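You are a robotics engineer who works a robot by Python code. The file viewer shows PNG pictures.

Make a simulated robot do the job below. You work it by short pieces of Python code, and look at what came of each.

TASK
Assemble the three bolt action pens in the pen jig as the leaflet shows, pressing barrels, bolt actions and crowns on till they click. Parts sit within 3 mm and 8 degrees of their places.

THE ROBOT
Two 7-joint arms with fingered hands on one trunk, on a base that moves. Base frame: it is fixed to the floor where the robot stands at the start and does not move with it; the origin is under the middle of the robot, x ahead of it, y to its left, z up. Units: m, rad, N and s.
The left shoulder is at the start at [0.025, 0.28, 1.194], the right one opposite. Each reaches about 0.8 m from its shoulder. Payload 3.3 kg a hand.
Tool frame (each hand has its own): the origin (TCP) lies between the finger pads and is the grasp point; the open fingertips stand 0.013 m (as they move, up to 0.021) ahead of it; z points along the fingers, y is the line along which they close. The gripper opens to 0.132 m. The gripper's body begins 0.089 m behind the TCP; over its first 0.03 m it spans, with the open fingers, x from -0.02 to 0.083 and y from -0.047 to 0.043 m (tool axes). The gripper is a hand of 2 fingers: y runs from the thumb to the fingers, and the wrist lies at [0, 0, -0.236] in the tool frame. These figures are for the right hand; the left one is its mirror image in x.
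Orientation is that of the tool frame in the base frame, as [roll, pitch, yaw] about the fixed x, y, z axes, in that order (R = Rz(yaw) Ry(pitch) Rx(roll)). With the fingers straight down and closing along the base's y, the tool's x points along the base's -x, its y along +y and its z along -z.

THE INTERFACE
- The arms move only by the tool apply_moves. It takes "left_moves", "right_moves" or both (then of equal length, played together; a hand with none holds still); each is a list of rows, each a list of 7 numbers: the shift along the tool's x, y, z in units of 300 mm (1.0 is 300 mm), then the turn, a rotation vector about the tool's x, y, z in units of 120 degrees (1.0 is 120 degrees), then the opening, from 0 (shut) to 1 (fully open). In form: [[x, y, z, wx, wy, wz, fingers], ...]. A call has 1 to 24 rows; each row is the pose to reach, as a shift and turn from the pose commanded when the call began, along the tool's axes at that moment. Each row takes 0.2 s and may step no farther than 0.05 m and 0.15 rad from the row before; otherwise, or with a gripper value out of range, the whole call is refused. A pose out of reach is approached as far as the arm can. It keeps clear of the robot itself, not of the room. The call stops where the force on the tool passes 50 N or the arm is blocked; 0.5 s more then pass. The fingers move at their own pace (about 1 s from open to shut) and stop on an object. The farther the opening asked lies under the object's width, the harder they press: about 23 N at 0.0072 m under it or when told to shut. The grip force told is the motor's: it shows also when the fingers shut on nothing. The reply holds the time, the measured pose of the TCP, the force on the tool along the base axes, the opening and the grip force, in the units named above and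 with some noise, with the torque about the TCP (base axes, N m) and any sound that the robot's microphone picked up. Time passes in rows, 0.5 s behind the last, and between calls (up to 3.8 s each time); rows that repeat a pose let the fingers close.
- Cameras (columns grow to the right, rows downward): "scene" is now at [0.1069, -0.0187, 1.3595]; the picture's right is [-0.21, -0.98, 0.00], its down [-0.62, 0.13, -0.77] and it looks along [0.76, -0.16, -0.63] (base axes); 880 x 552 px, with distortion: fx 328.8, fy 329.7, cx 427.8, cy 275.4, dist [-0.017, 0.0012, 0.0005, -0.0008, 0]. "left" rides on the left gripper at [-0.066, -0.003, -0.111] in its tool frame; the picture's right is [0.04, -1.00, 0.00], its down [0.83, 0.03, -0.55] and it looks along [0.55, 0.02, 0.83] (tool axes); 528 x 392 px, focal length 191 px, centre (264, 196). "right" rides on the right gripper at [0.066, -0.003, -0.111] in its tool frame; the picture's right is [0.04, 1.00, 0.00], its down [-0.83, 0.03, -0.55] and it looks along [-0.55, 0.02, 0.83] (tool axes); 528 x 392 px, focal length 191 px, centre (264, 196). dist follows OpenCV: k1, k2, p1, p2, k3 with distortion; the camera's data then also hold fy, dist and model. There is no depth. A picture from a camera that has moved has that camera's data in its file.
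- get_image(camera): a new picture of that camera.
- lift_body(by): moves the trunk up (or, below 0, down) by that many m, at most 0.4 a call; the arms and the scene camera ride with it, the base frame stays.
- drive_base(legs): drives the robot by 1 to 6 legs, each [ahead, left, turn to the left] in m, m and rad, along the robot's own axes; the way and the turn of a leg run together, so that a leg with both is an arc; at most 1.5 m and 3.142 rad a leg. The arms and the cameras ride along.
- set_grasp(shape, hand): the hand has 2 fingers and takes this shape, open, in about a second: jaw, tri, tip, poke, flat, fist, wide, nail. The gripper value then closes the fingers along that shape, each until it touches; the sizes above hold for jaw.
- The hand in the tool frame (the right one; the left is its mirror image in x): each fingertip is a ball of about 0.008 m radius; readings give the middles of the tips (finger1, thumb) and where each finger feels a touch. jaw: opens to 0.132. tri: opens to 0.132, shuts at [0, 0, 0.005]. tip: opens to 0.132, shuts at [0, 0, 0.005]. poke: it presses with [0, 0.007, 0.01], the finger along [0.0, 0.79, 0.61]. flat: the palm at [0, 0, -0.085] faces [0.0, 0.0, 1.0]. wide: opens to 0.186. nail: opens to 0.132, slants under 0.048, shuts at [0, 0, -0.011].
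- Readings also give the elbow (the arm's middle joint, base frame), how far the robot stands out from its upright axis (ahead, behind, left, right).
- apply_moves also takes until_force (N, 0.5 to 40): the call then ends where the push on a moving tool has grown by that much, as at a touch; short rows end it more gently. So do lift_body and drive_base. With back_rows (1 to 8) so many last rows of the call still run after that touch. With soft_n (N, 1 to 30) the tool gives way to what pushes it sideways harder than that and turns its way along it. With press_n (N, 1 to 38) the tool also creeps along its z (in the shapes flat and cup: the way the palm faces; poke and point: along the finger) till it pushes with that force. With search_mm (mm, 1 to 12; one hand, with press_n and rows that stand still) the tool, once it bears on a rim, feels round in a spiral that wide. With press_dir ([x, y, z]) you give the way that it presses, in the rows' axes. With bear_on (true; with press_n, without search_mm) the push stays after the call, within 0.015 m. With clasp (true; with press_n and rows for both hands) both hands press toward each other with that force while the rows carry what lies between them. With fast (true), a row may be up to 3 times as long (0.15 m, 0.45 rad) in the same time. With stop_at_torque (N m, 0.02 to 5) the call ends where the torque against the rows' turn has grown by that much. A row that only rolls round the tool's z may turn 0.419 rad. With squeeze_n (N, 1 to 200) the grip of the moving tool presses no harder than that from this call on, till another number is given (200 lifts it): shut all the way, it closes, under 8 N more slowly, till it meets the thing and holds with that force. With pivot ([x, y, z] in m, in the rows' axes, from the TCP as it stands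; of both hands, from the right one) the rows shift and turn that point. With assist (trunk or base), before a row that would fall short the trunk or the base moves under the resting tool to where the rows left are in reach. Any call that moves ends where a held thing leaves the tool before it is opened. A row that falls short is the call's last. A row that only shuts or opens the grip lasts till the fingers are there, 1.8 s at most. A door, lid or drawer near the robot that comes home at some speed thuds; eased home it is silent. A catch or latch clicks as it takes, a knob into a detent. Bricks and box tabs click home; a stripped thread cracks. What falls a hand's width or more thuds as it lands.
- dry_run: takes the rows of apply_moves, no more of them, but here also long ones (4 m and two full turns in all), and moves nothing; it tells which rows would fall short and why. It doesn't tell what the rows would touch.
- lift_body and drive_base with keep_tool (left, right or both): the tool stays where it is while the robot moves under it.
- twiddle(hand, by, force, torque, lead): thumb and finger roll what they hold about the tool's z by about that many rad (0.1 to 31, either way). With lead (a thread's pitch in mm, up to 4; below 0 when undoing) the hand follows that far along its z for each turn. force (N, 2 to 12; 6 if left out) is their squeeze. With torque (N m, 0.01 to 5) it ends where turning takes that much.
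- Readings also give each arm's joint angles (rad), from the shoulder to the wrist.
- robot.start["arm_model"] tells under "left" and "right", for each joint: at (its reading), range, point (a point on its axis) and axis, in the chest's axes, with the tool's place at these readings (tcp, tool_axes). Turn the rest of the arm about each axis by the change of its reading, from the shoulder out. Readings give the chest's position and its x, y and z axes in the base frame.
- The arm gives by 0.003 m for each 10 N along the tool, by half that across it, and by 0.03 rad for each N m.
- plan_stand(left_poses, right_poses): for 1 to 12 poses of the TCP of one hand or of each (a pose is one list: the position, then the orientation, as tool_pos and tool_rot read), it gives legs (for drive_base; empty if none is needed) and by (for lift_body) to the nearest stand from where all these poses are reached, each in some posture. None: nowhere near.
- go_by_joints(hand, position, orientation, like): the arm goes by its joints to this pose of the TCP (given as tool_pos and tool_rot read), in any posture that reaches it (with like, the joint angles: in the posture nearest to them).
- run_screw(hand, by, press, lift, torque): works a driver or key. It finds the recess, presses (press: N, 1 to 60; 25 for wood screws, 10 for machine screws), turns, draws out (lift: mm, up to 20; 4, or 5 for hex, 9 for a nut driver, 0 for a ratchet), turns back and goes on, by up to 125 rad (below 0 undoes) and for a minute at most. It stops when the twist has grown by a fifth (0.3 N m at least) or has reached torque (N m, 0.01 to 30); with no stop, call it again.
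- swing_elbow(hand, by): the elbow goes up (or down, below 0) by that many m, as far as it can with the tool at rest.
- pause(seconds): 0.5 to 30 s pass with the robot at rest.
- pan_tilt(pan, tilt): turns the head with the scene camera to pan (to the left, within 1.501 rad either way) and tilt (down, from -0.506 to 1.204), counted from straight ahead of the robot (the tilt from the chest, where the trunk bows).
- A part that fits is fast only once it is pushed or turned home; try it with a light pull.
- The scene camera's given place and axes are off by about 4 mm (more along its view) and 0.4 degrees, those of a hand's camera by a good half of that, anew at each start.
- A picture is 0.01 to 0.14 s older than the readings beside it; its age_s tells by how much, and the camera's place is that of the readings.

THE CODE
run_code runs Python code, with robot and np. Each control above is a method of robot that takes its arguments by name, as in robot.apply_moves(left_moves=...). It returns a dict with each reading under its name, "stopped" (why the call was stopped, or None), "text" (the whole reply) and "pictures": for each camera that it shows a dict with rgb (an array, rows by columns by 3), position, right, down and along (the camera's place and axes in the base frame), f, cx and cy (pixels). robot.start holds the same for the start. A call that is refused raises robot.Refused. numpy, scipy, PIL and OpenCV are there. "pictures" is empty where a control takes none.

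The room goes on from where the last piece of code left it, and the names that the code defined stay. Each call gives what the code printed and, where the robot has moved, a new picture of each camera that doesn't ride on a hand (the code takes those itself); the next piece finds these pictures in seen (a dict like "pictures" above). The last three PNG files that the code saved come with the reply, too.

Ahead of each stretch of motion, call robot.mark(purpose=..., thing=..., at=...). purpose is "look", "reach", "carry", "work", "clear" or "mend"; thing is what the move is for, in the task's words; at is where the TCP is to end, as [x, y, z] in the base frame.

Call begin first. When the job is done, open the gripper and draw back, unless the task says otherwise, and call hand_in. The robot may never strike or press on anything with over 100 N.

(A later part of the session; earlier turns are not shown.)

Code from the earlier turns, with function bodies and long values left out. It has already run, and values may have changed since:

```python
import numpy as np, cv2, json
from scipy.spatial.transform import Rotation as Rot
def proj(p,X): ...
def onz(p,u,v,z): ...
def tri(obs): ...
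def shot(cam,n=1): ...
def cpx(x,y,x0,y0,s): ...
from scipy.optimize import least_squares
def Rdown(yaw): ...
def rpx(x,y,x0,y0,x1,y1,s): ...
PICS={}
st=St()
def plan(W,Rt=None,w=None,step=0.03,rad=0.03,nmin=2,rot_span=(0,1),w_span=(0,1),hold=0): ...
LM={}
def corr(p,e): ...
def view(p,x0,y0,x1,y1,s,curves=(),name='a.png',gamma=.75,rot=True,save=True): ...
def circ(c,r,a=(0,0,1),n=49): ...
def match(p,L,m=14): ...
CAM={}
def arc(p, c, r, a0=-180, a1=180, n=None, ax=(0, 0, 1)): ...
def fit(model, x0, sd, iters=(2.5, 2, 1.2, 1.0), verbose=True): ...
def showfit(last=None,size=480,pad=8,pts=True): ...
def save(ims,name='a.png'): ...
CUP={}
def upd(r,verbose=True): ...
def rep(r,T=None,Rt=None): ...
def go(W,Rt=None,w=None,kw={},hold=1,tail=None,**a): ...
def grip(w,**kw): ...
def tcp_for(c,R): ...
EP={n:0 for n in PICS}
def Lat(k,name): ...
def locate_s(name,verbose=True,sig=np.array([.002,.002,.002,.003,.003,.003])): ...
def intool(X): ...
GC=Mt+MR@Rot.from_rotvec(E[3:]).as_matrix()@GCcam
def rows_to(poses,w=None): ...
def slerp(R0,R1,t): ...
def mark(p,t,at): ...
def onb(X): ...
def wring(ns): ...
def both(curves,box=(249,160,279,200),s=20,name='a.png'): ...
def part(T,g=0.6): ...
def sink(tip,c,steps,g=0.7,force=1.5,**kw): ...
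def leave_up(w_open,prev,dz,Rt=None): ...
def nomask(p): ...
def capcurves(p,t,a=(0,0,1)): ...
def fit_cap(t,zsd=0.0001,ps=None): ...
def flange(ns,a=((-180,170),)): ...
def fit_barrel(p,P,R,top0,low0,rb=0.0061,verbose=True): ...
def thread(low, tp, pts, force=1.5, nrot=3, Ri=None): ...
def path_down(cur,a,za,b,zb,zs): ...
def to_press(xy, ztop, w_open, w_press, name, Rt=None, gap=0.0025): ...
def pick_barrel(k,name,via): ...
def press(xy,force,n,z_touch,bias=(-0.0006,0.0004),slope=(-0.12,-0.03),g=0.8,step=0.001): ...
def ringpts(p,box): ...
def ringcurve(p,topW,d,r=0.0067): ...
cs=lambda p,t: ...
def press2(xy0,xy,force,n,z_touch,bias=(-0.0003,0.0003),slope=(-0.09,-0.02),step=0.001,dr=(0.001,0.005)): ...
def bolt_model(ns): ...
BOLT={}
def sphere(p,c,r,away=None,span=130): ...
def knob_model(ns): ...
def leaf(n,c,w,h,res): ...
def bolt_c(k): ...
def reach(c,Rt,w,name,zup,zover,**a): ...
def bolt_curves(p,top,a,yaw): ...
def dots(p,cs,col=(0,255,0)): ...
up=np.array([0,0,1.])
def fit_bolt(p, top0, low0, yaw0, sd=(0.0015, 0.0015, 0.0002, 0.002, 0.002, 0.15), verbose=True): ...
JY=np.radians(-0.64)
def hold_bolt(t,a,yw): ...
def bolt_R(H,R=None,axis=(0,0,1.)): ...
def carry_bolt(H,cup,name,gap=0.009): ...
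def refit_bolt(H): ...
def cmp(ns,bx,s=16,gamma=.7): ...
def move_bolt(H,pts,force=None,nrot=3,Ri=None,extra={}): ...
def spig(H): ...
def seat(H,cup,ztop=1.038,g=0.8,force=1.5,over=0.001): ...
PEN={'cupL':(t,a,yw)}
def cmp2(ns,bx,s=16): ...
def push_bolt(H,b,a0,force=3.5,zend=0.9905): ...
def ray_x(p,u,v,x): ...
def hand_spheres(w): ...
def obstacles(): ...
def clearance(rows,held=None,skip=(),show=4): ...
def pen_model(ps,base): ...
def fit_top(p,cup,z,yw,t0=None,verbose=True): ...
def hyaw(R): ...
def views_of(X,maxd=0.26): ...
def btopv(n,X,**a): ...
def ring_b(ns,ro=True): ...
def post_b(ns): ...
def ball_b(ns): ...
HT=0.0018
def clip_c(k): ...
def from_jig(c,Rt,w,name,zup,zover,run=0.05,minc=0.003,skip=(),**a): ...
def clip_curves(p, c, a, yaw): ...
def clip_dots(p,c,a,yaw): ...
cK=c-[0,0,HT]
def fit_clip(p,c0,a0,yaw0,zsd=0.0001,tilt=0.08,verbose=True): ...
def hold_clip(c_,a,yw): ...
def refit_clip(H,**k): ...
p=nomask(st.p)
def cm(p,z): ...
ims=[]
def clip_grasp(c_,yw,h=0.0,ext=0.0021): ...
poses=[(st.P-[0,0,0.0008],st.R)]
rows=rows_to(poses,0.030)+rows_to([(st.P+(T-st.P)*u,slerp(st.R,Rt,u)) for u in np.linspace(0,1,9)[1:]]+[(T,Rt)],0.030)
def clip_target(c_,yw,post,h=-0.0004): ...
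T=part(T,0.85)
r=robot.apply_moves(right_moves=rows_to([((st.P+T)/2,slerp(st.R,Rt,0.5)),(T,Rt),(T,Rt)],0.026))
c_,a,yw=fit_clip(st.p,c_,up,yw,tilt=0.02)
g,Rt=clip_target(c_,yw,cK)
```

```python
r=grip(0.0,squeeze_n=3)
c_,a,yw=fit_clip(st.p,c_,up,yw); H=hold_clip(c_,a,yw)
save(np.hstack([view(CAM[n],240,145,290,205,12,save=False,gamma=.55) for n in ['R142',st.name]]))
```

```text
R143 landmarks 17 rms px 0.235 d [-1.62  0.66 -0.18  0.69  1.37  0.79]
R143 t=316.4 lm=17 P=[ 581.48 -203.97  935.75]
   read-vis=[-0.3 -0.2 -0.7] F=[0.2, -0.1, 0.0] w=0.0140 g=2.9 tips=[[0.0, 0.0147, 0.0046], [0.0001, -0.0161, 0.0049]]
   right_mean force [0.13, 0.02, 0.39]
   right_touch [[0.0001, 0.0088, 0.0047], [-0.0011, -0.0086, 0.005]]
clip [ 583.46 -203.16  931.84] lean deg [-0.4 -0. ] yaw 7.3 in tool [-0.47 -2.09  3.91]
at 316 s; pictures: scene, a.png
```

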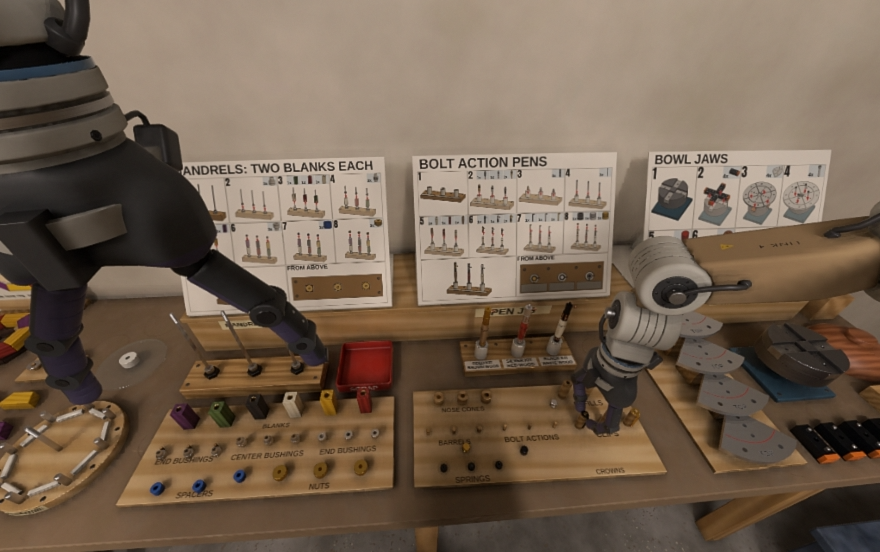

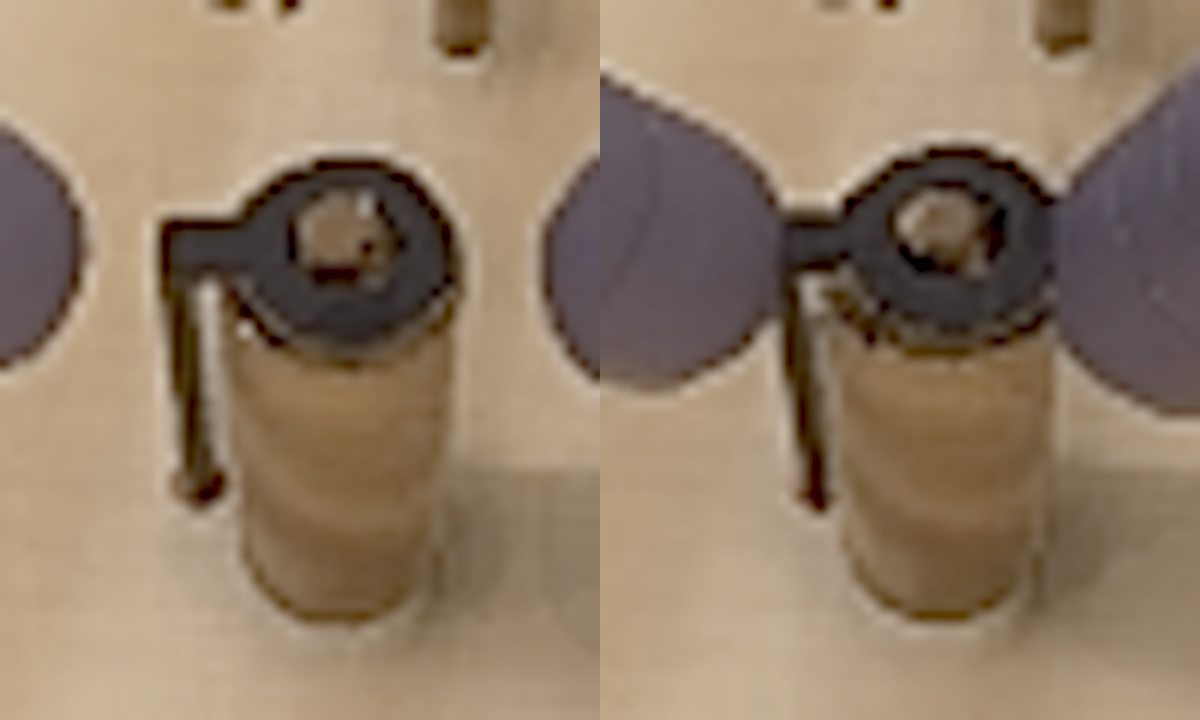

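```python
mark('carry','black clip',[CUP['cupR'][0],CUP['cupR'][1],1.045])
P_=st.P.copy()
r=robot.apply_moves(right_moves=rows_to([(P_+[0,0,z],st.R) for z in (0.001,0.0022,0.0034)])); upd(r); rep(r)
H1=refit_clip(H)
save(np.hstack([view(CAM[n],240,145,290,205,12,save=False,gamma=.55) for n in ['R143',st.name]]))
```

```text
R144 t=317.3 lm=13 P=[ 581.97 -204.45  939.65]
   read-vis=[ 0.  -1.6 -1.8] F=[-0.7, 0.1, -1.0] w=0.0135 g=2.4 tips=[[0.0, 0.0147, 0.0046], [-0.0005, -0.0149, 0.0046]]
   right_touch [[0.0008, 0.0094, 0.0052], [-0.0013, -0.0088, 0.0043]]
clip [ 584.09 -203.23  935.78] lean deg [ 0.2 -1.5] yaw 12.3 in tool [-0.86 -2.3   3.87]
   axis in tool [ 0.024  0.004 -1.   ]
at 317 s; pictures: scene, a.png
```

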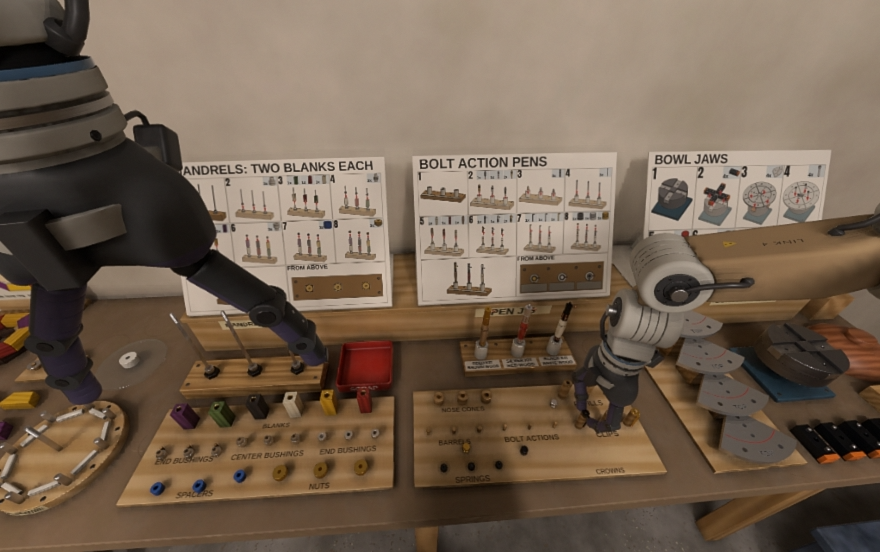

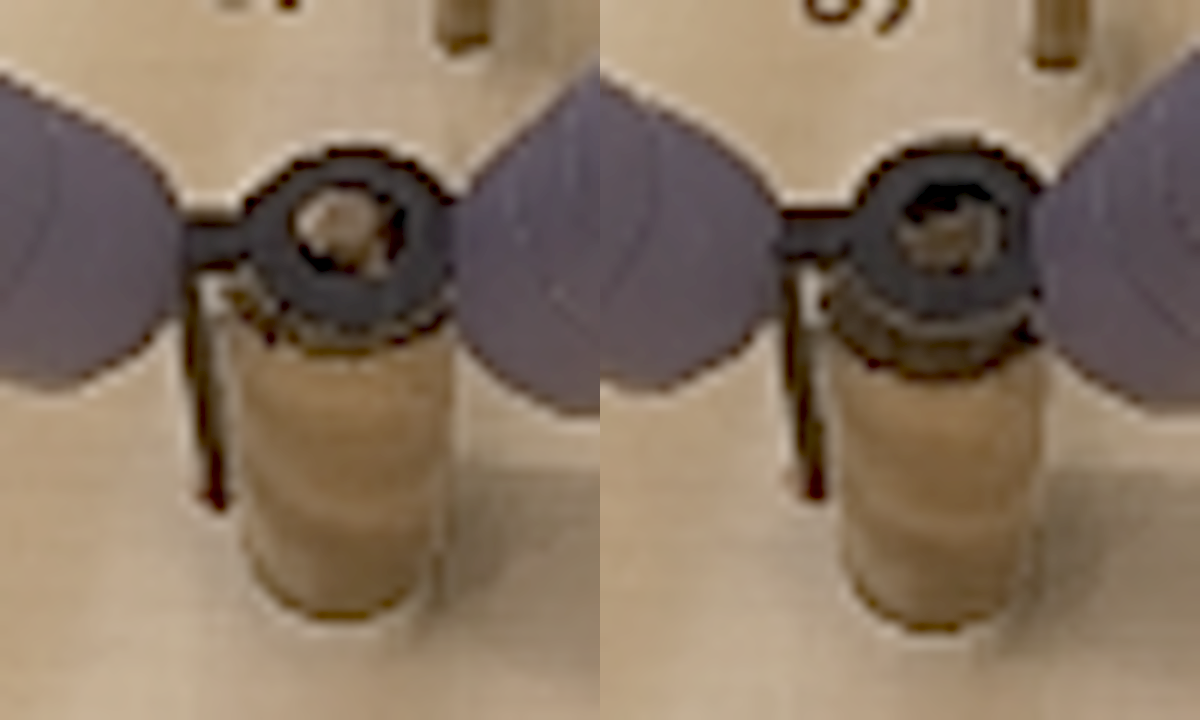

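```python
def clip_R(H,R=None):
    R=st.R if R is None else R
    a=R@H['a']; R=Rot.from_rotvec(np.cross(a,[0,0,1.])).as_matrix()@R
    u=R@H['u']; yw=np.arctan2(-u[1],-u[0]); return Rot.from_rotvec([0,0,JY-yw]).as_matrix()@R
def clip_held(H): return np.array([list(H['t']+H['u']*0.0102-H['a']*d)+[0.002] for d in np.arange(0.002,0.034,0.003)]+[list(H['t']-H['a']*0.0007+H['u']*0.005*np.cos(q)+np.cross(H['a'],H['u'])*0.005*np.sin(q))+[0.0014] for q in np.arange(0,6.2,0.6)])
def carry_clip(H,cup,name,own,run=0.035):
    Rt=clip_R(H); T=np.r_[PEN[cup][0][:2]+[-0.0012,0],1.0532]-Rt@H['t']; u=st.R@H['u']
    d=T[:2]-st.P[:2]; d/=np.linalg.norm(d); zc=T[2]+0.014
    W=[st.P+[0,0,0.045]+np.r_[u[:2]*0.002,0],np.r_[st.P[:2]+d*0.04,zc-0.02],np.r_[T[:2]-d*run,zc],np.r_[T[:2],zc],T]
    a=dict(hold=2,rad=0.012,step=0.026,rot_span=(0.25,0.8))
    W=[st.P+[0,0,0.08]+np.r_[u[:2]*0.003,0],np.r_[T[:2]-d*0.09,zc],np.r_[T[:2],zc],T]
    rows,_=plan(W,Rt,**a); print(len(rows),'rows')
    assert clearance(rows,clip_held(H),skip=(own,))>0.0005
    mark('carry',name,T-[0,0,0.013]); return go(W,Rt,**a)
H=dict(H1); H['a']=np.array([0.012,0.003,-1.]); H['a']/=np.linalg.norm(H['a'])
r=carry_clip(H,'cupR','black clip','clipK')
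H1=refit_clip(H)
c_=st.P+st.R@H1['t']; a=st.R@H1['a']; u=st.R@H1['u']; yw=np.arctan2(-u[1],-u[0]); tp_=PEN['cupR'][0]
both(clip_dots(st.p,c_,a,yw)+dots(st.p,[circ(tp_,0.0065,n=25),circ(tp_+[0,0,0.007],0.0021,n=11)],(255,0,0)),box=(240,145,290,205),s=14)
```

```text
16 rows
clearance mm [('cupR', np.float64(1.2), 13), ('cupRtop', np.float64(3.2), 13), ('cupRhandle', np.float64(6.7), 13), ('ref1', np.float64(24.2), 0)]
R145 landmarks 17 rms px 0.266 d [-0.56  1.49 -0.16 -0.04  0.06  2.13]
R145 t=318.5 lm=17 P=[ 580.9  -204.19  966.31] err=[-161.65    9.62  -90.77] rerr=[ 16.    1.6 226.2]
   read-vis=[ 0.2 -2.2 -1.6] F=[-0.4, -0.2, 0.0] w=0.0003 g=3.4 tips=[[-0.0003, 0.0085, 0.0056], [0.0003, -0.0087, 0.0053]]
   stopped in row 4 (right hand): the held thing left the tool; the commanded pose is now the measured one
clip [ 583.41 -202.23  962.44] lean deg [ 1.1 -0.8] yaw 14.4 in tool [-1.53 -2.8   3.86]
   axis in tool [ 0.014 -0.013 -1.   ]
at 319 s; pictures: scene, a.png
```

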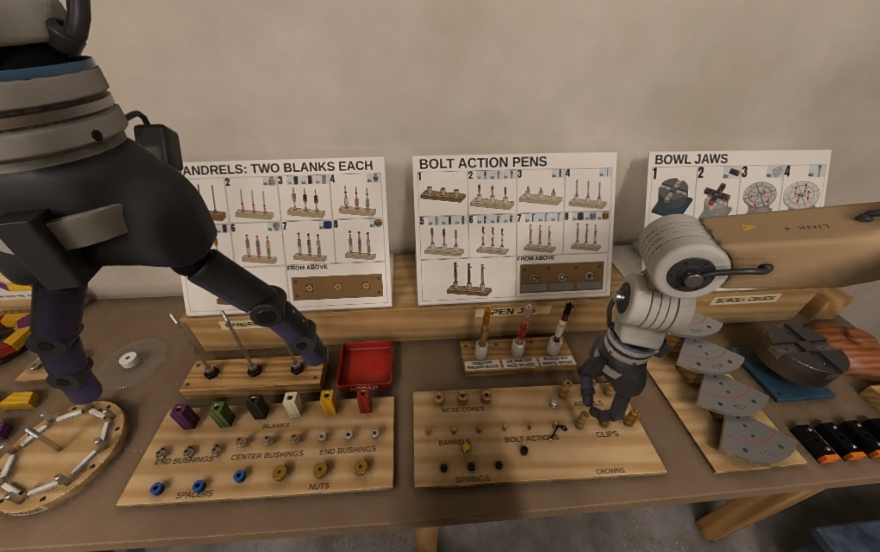

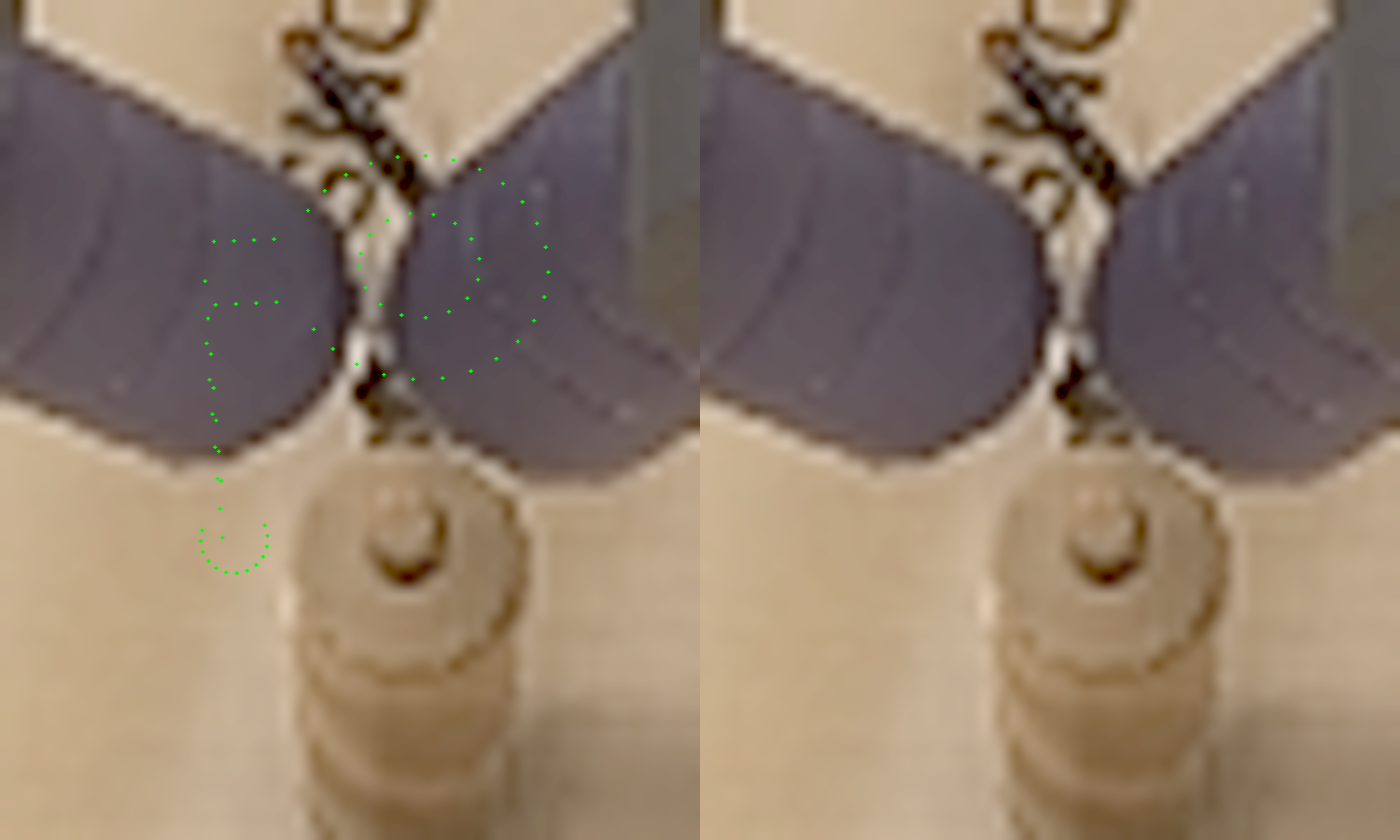

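```python
print(st.r['text'][-300:])
PICS['S145']=shot('scene',8); ps=locate_s('S145')
save(view(ps,500,385,620,465,9,save=False,rot=False),'a.png')
save(view(st.p,0,0,528,392,2,save=False),'b.png')
save(view(st.p,234,165,294,225,14,save=False,gamma=.6),'c.png')
```

```text
nds out: [0.38, 0.294, 0.358, 0.573]
chest position: [0.2198, 0.0989, 1.3146]
chest axes: [[0.9915, 0.13, -0.0086], [-0.13, 0.9915, 0.0014], [0.0087, -0.0002, 1.0]]
head pan, tilt: [-0.211, 0.682]
stopped in row 4 (right hand): the held thing left the tool; the commanded pose is now the measured one
S145 22 rms 0.168 [-1.35  1.01  0.47  1.43 -0.5  -0.78]
at 319 s; pictures: a.png, b.png, c.png
```

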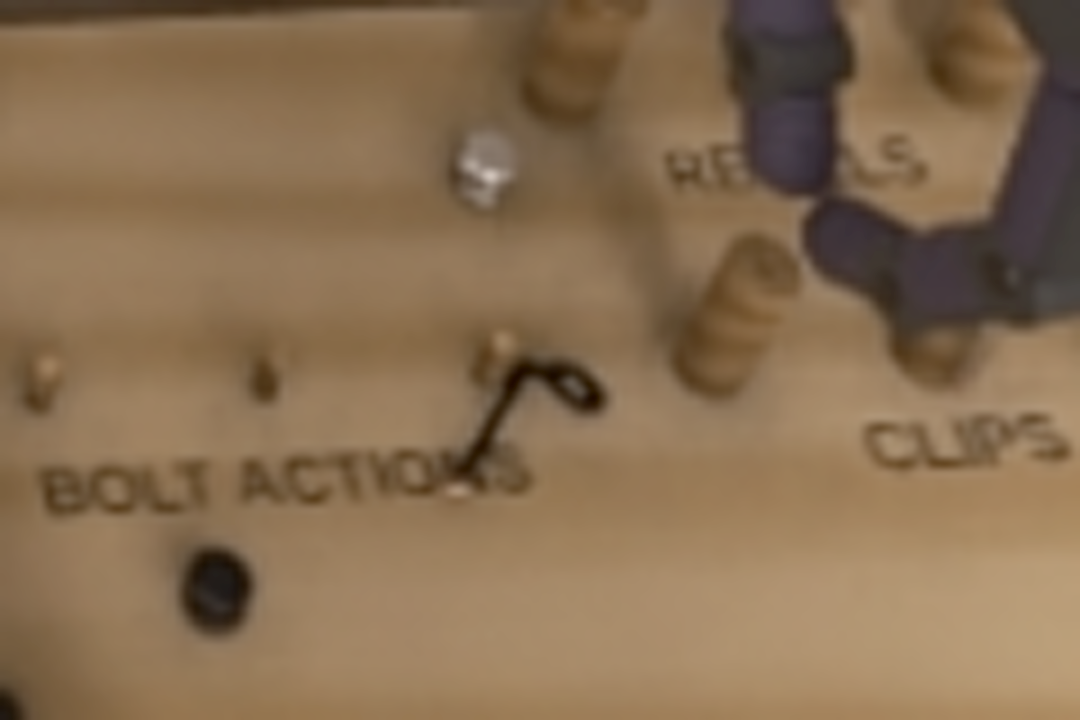

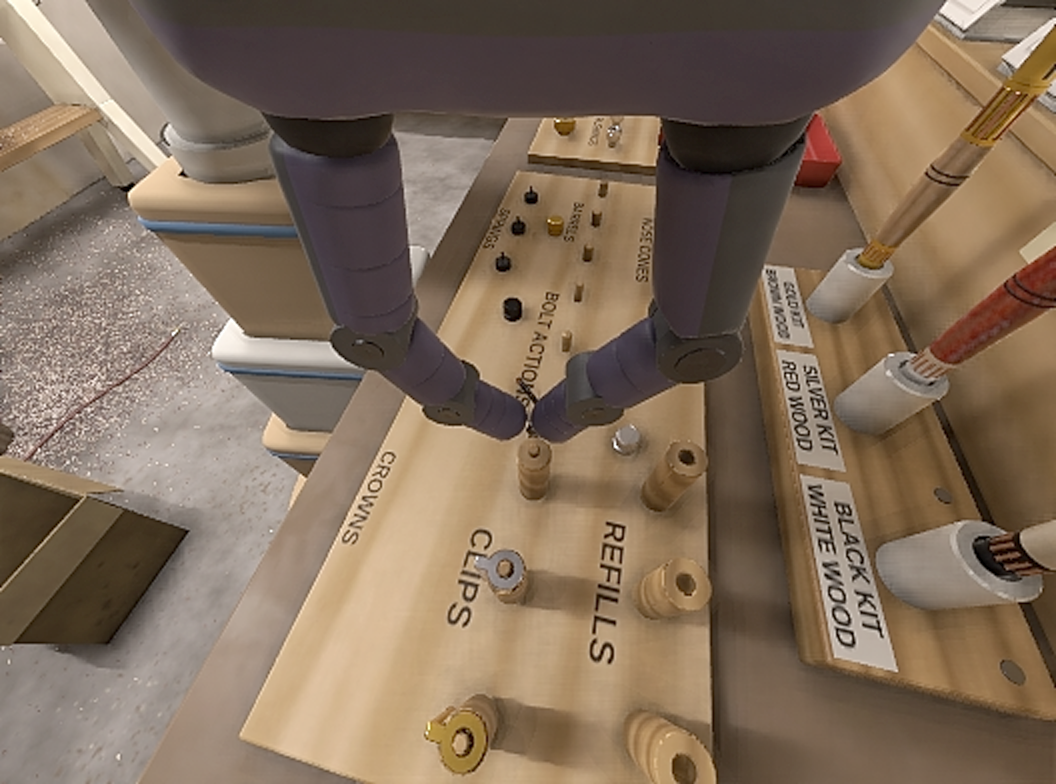

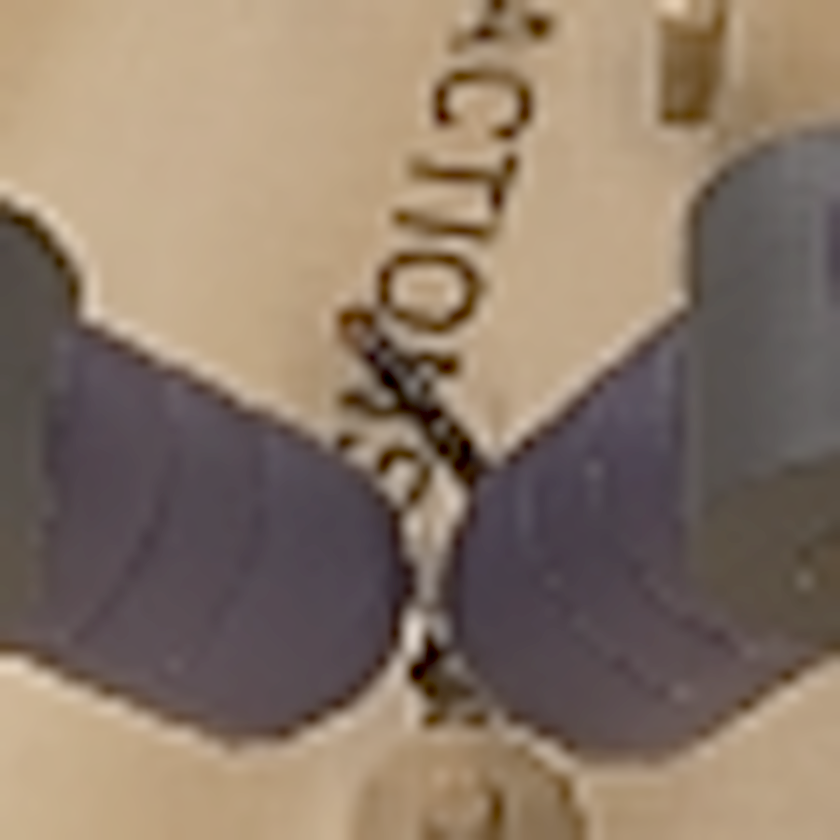

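```python
a_=view(ps,50,335,125,410,8,save=False,rot=False,gamma=.5); b_=view(ps,270,300,345,375,8,save=False,rot=False,gamma=.5)
save(np.hstack([a_,b_]),'a.png')
pl=shot('left',3); save(view(pl,0,0,528,392,2,save=False,gamma=.6),'b.png')
save(view(st.p,204,150,324,230,10,save=False,gamma=.45),'c.png')
```

```text
at 319 s; pictures: a.png, b.png, c.png
```

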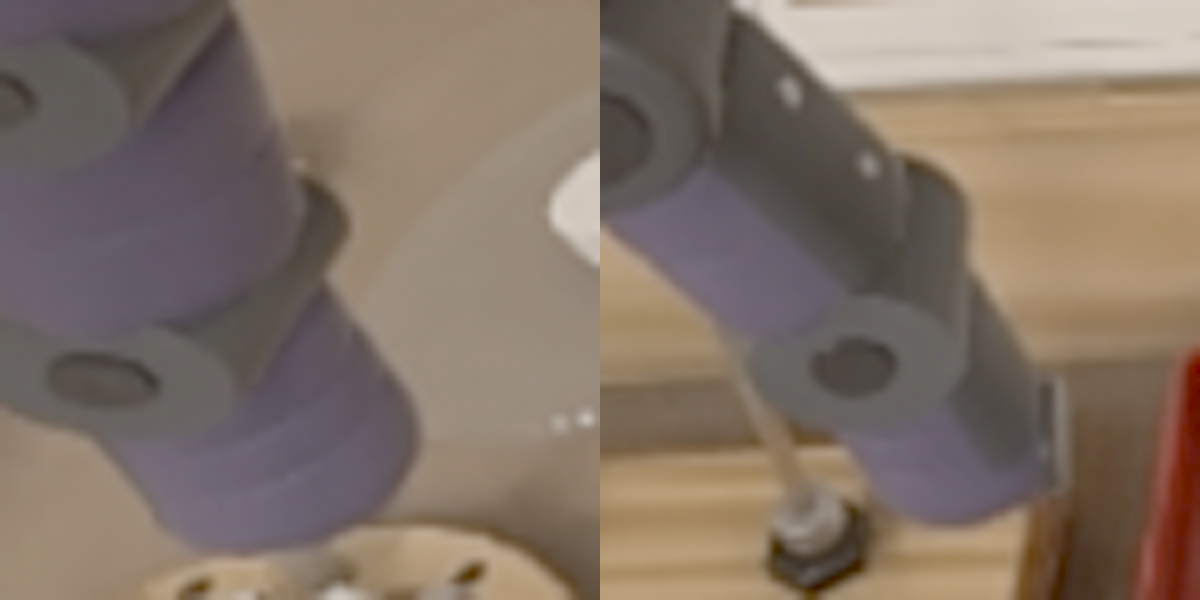

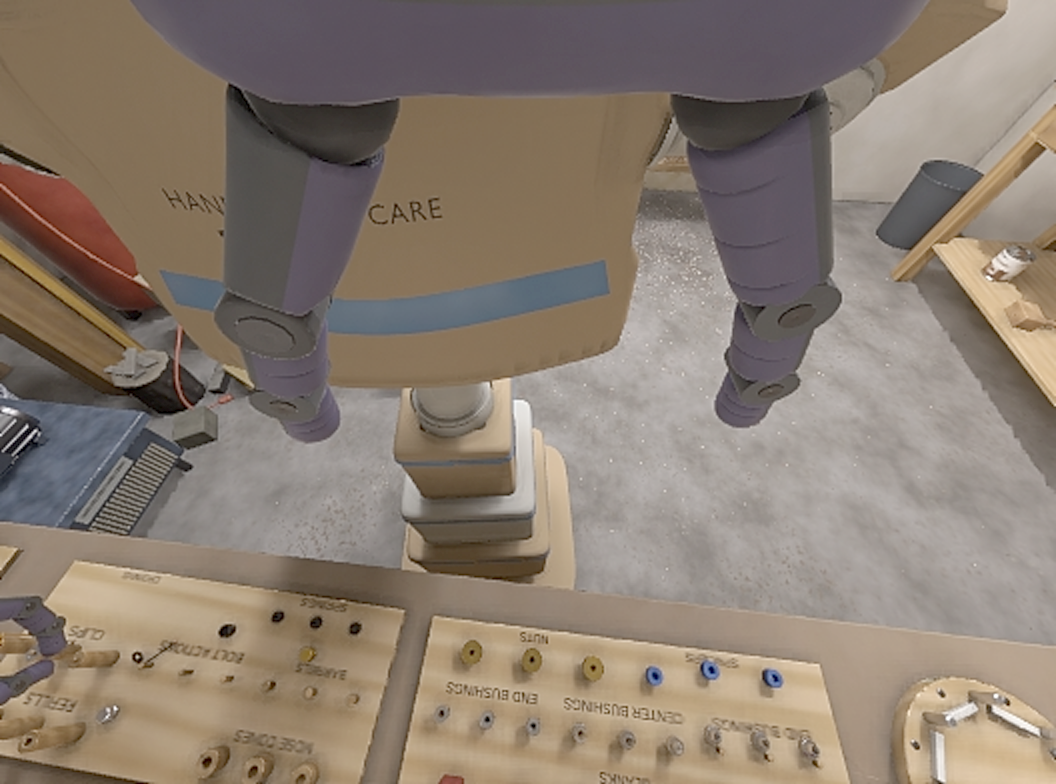

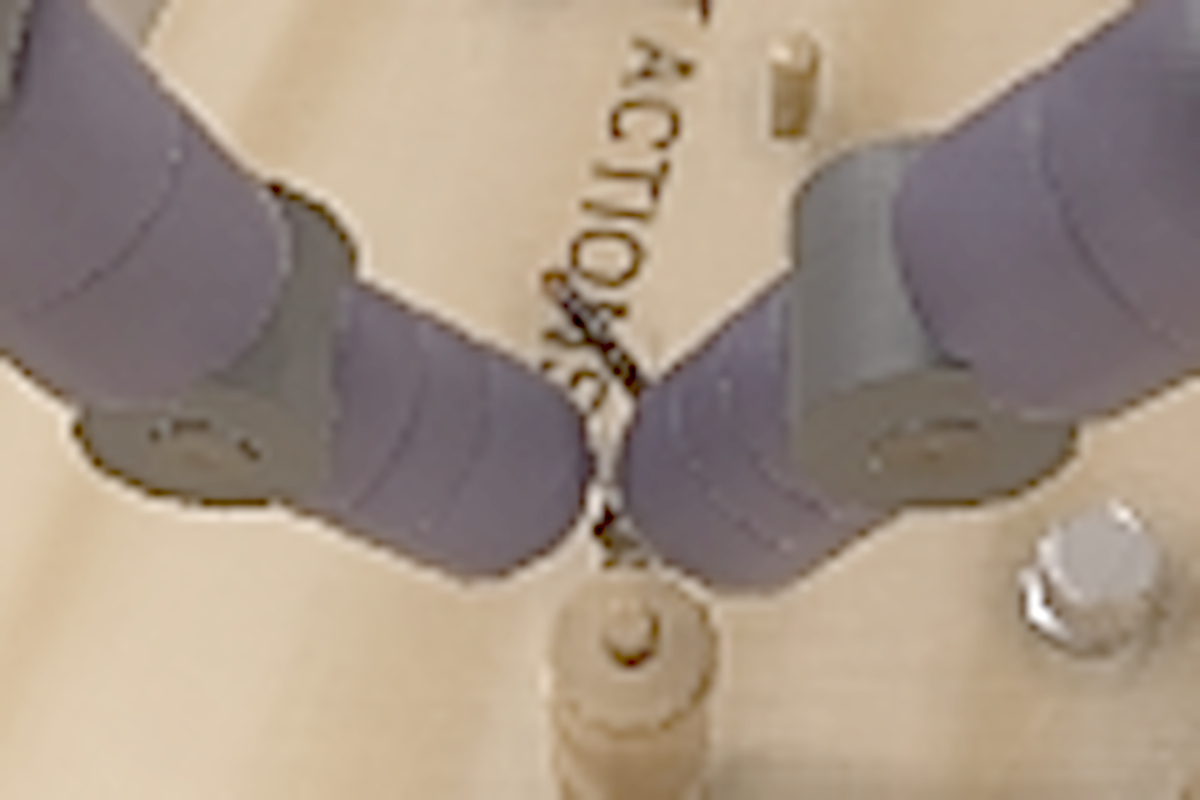

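```python
pl=shot('left',8); PICS['L1']=pl
uv=proj(pl,[0.578,-0.16,0.895])[0]; print(uv)
save(view(pl,int(uv[0])-25,int(uv[1])-18,int(uv[0])+25,int(uv[1])+18,22,save=False,gamma=.7,rot=False))
```

```text
[453.6236  60.4626]
at 319 s; pictures: a.png
```

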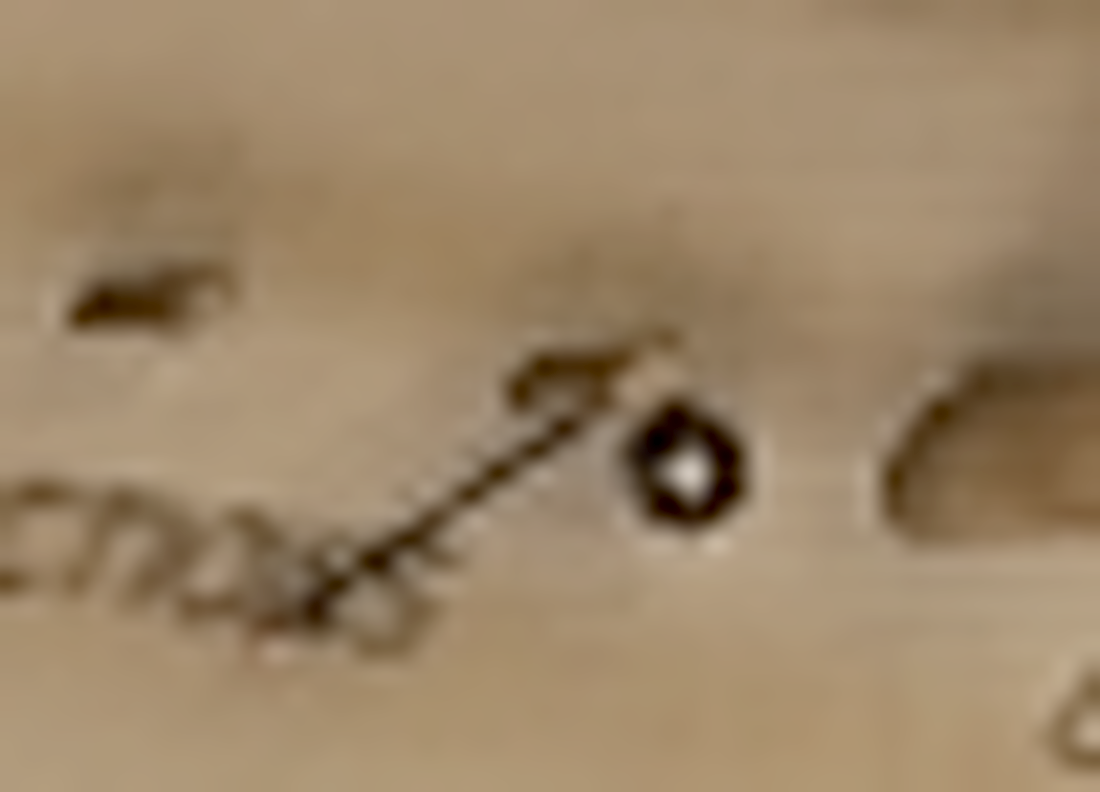

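```python
EL=np.zeros(6)
def locate_l(name,E0=None,sig=np.array([.003,.003,.003,.006,.006,.006]),verbose=True):
    E0=EL if E0 is None else E0
    EP.setdefault(name,st.ep); d0=np.zeros(6)
    for it in range(2):
        p=corr(PICS[name],E0+d0); o={}
        for k in LM:
            m=match(p,Lat(k,name),m=20)
            if m is not None and m[1]>0.7: o[k]=m[0]
        X=np.array([Lat(k,name)['X'] for k in o]); uv=np.array(list(o.values()))
        s=least_squares(lambda d:np.r_[((proj(corr(PICS[name],E0+d),X)-uv)/0.08).ravel(),d/sig],d0,loss='soft_l1',f_scale=2,x_scale=1e-3); d0=s.x
    CAM[name]=corr(PICS[name],E0+d0)
    if verbose: print(name,len(o),'rms',round(np.sqrt(np.mean(s.fun[:-6]**2))*0.08,3),((E0+d0)*1000).round(2))
    return CAM[name]
pl=locate_l('L1')
x0l,y0l=453-25,60-18
Lp=lambda X,Y:(pl,)+tuple(cpx(X,Y,x0l,y0l,22)); Sp=lambda X,Y:(ps,)+tuple(cpx(X,Y,500,385,9)); Rp=lambda X,Y:(st.p,)+tuple(rpx(X,Y,234,165,294,225,14))
ringc,e=tri([Lp(688,470),Sp(577,388)]); print('ring',ringc*1000,e)
ballc,e=tri([Lp(285,632),Sp(459,484),Rp(352,325)]); print('ball',ballc*1000,e)
corn=onz(*Sp(525,368),0.895); print('corner at z .895',corn*1000, 'pin',onb(BOLT['S'][:3])*1000)
```

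```text
L1 16 rms 0.164 [ 2.7  -1.97 -1.74 -0.28 -0.2  -5.71]
ring [ 579.2146 -173.0935  895.442 ] [9.416777114140473e-05, 9.416777114137415e-05]
ball [ 562.9334 -143.0524  894.081 ] [0.0001263802989728466, 0.0003043592161735366, 0.00041635306062727924]
corner at z .895 [ 584.2047 -164.3263  895.    ] pin [ 584.9079 -157.247   936.5081]
at 319 s; pictures: none, as the robot has not moved
```

```python
cS=clip_c('S')-[0,0,HT]
mark('reach','silver clip',[cS[0],cS[1],0.928])
r=robot.set_grasp(shape='nail',hand='right'); st.w=0.132; upd(r); rep(r)
RN=Rdown(np.radians(11)); T=np.r_[cS[:2],0.960]
rows,_=plan([np.r_[T[:2],0.966],T],RN,0.026,hold=2,rad=0.01,step=0.02,w_span=(0,0.6))
d=robot.dry_run(right_moves=rows); print(d['text'][:400],len(rows))
save(view(st.p,0,0,528,392,2,save=False),'b.png')
```

```text
R146 landmarks 16 rms px 0.291 d [-1.23  1.22 -0.38  1.03 -1.52  0.85]
R146 t=319.4 lm=16 P=[ 580.24 -204.24  966.59]
   read-vis=[-0.  -0.6 -0.8] F=[-0.1, -0.4, -0.5] w=0.1246 g=0.0 tips=[[0.0002, 0.0705, 0.0066], [0.0009, -0.0704, 0.0061]]
every row is in reach
right fingertips at the last pose, as now bent (base frame): [[0.568, -0.178, 0.952], [0.596, -0.322, 0.954]] 19
at 320 s; pictures: scene, b.png
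```

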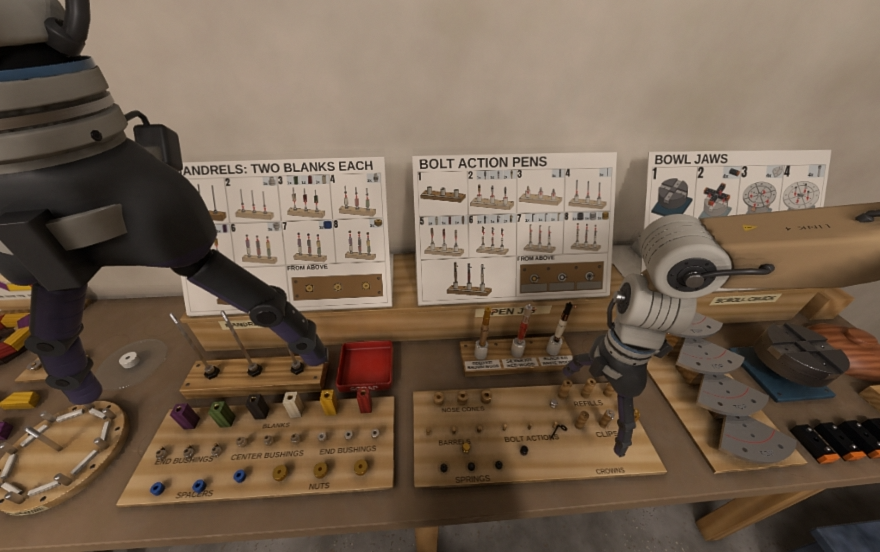

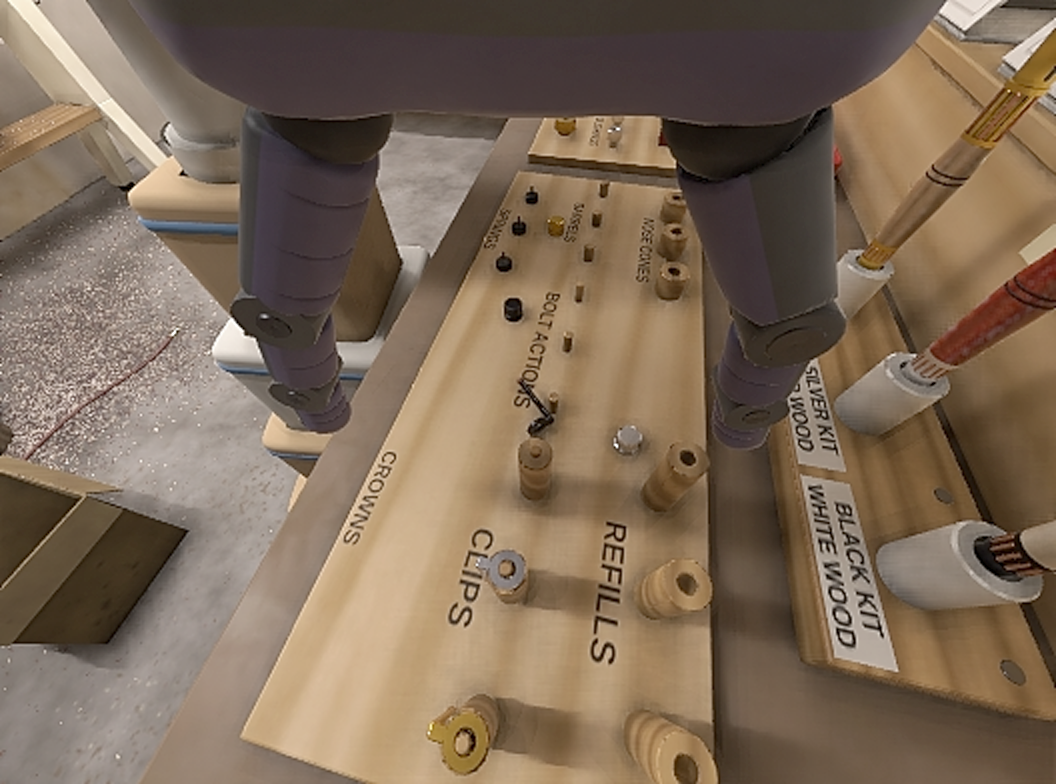

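```python
T=np.r_[cS[:2],0.952]
r=go([np.r_[T[:2],0.966],T],RN,0.026,hold=2,rad=0.01,step=0.02,w_span=(0,0.45),rot_span=(0,0.9))
save(view(st.p,0,0,528,392,2,save=False),'b.png')
save(view(st.p,184,120,344,250,8,save=False,gamma=.55),'a.png')
PICS['S147']=shot('scene',6); ps=locate_s('S147'); save(view(ps,555,365,675,455,9,save=False,rot=False,gamma=.6),'c.png')
```

```text
R147 t=323.9 lm=13 P=[ 582.34 -247.96  951.82] err=[ 0.39  0.96 -0.18] rerr=[ 0.3 -3.2  4.9]
   read-vis=[-0.  -2.4 -1.5] F=[0.6, 0.0, 0.7] w=0.0257 g=0.1 tips=[[0.0001, 0.0207, -0.0108], [-0.0005, -0.0222, -0.0121]]
   right_mean force [0.17, 0.11, 0.41]
S147 23 rms 0.165 [-0.92  1.23  0.38  2.   -0.96 -0.45]
at 324 s; pictures: scene, b.png, a.png, c.png
```

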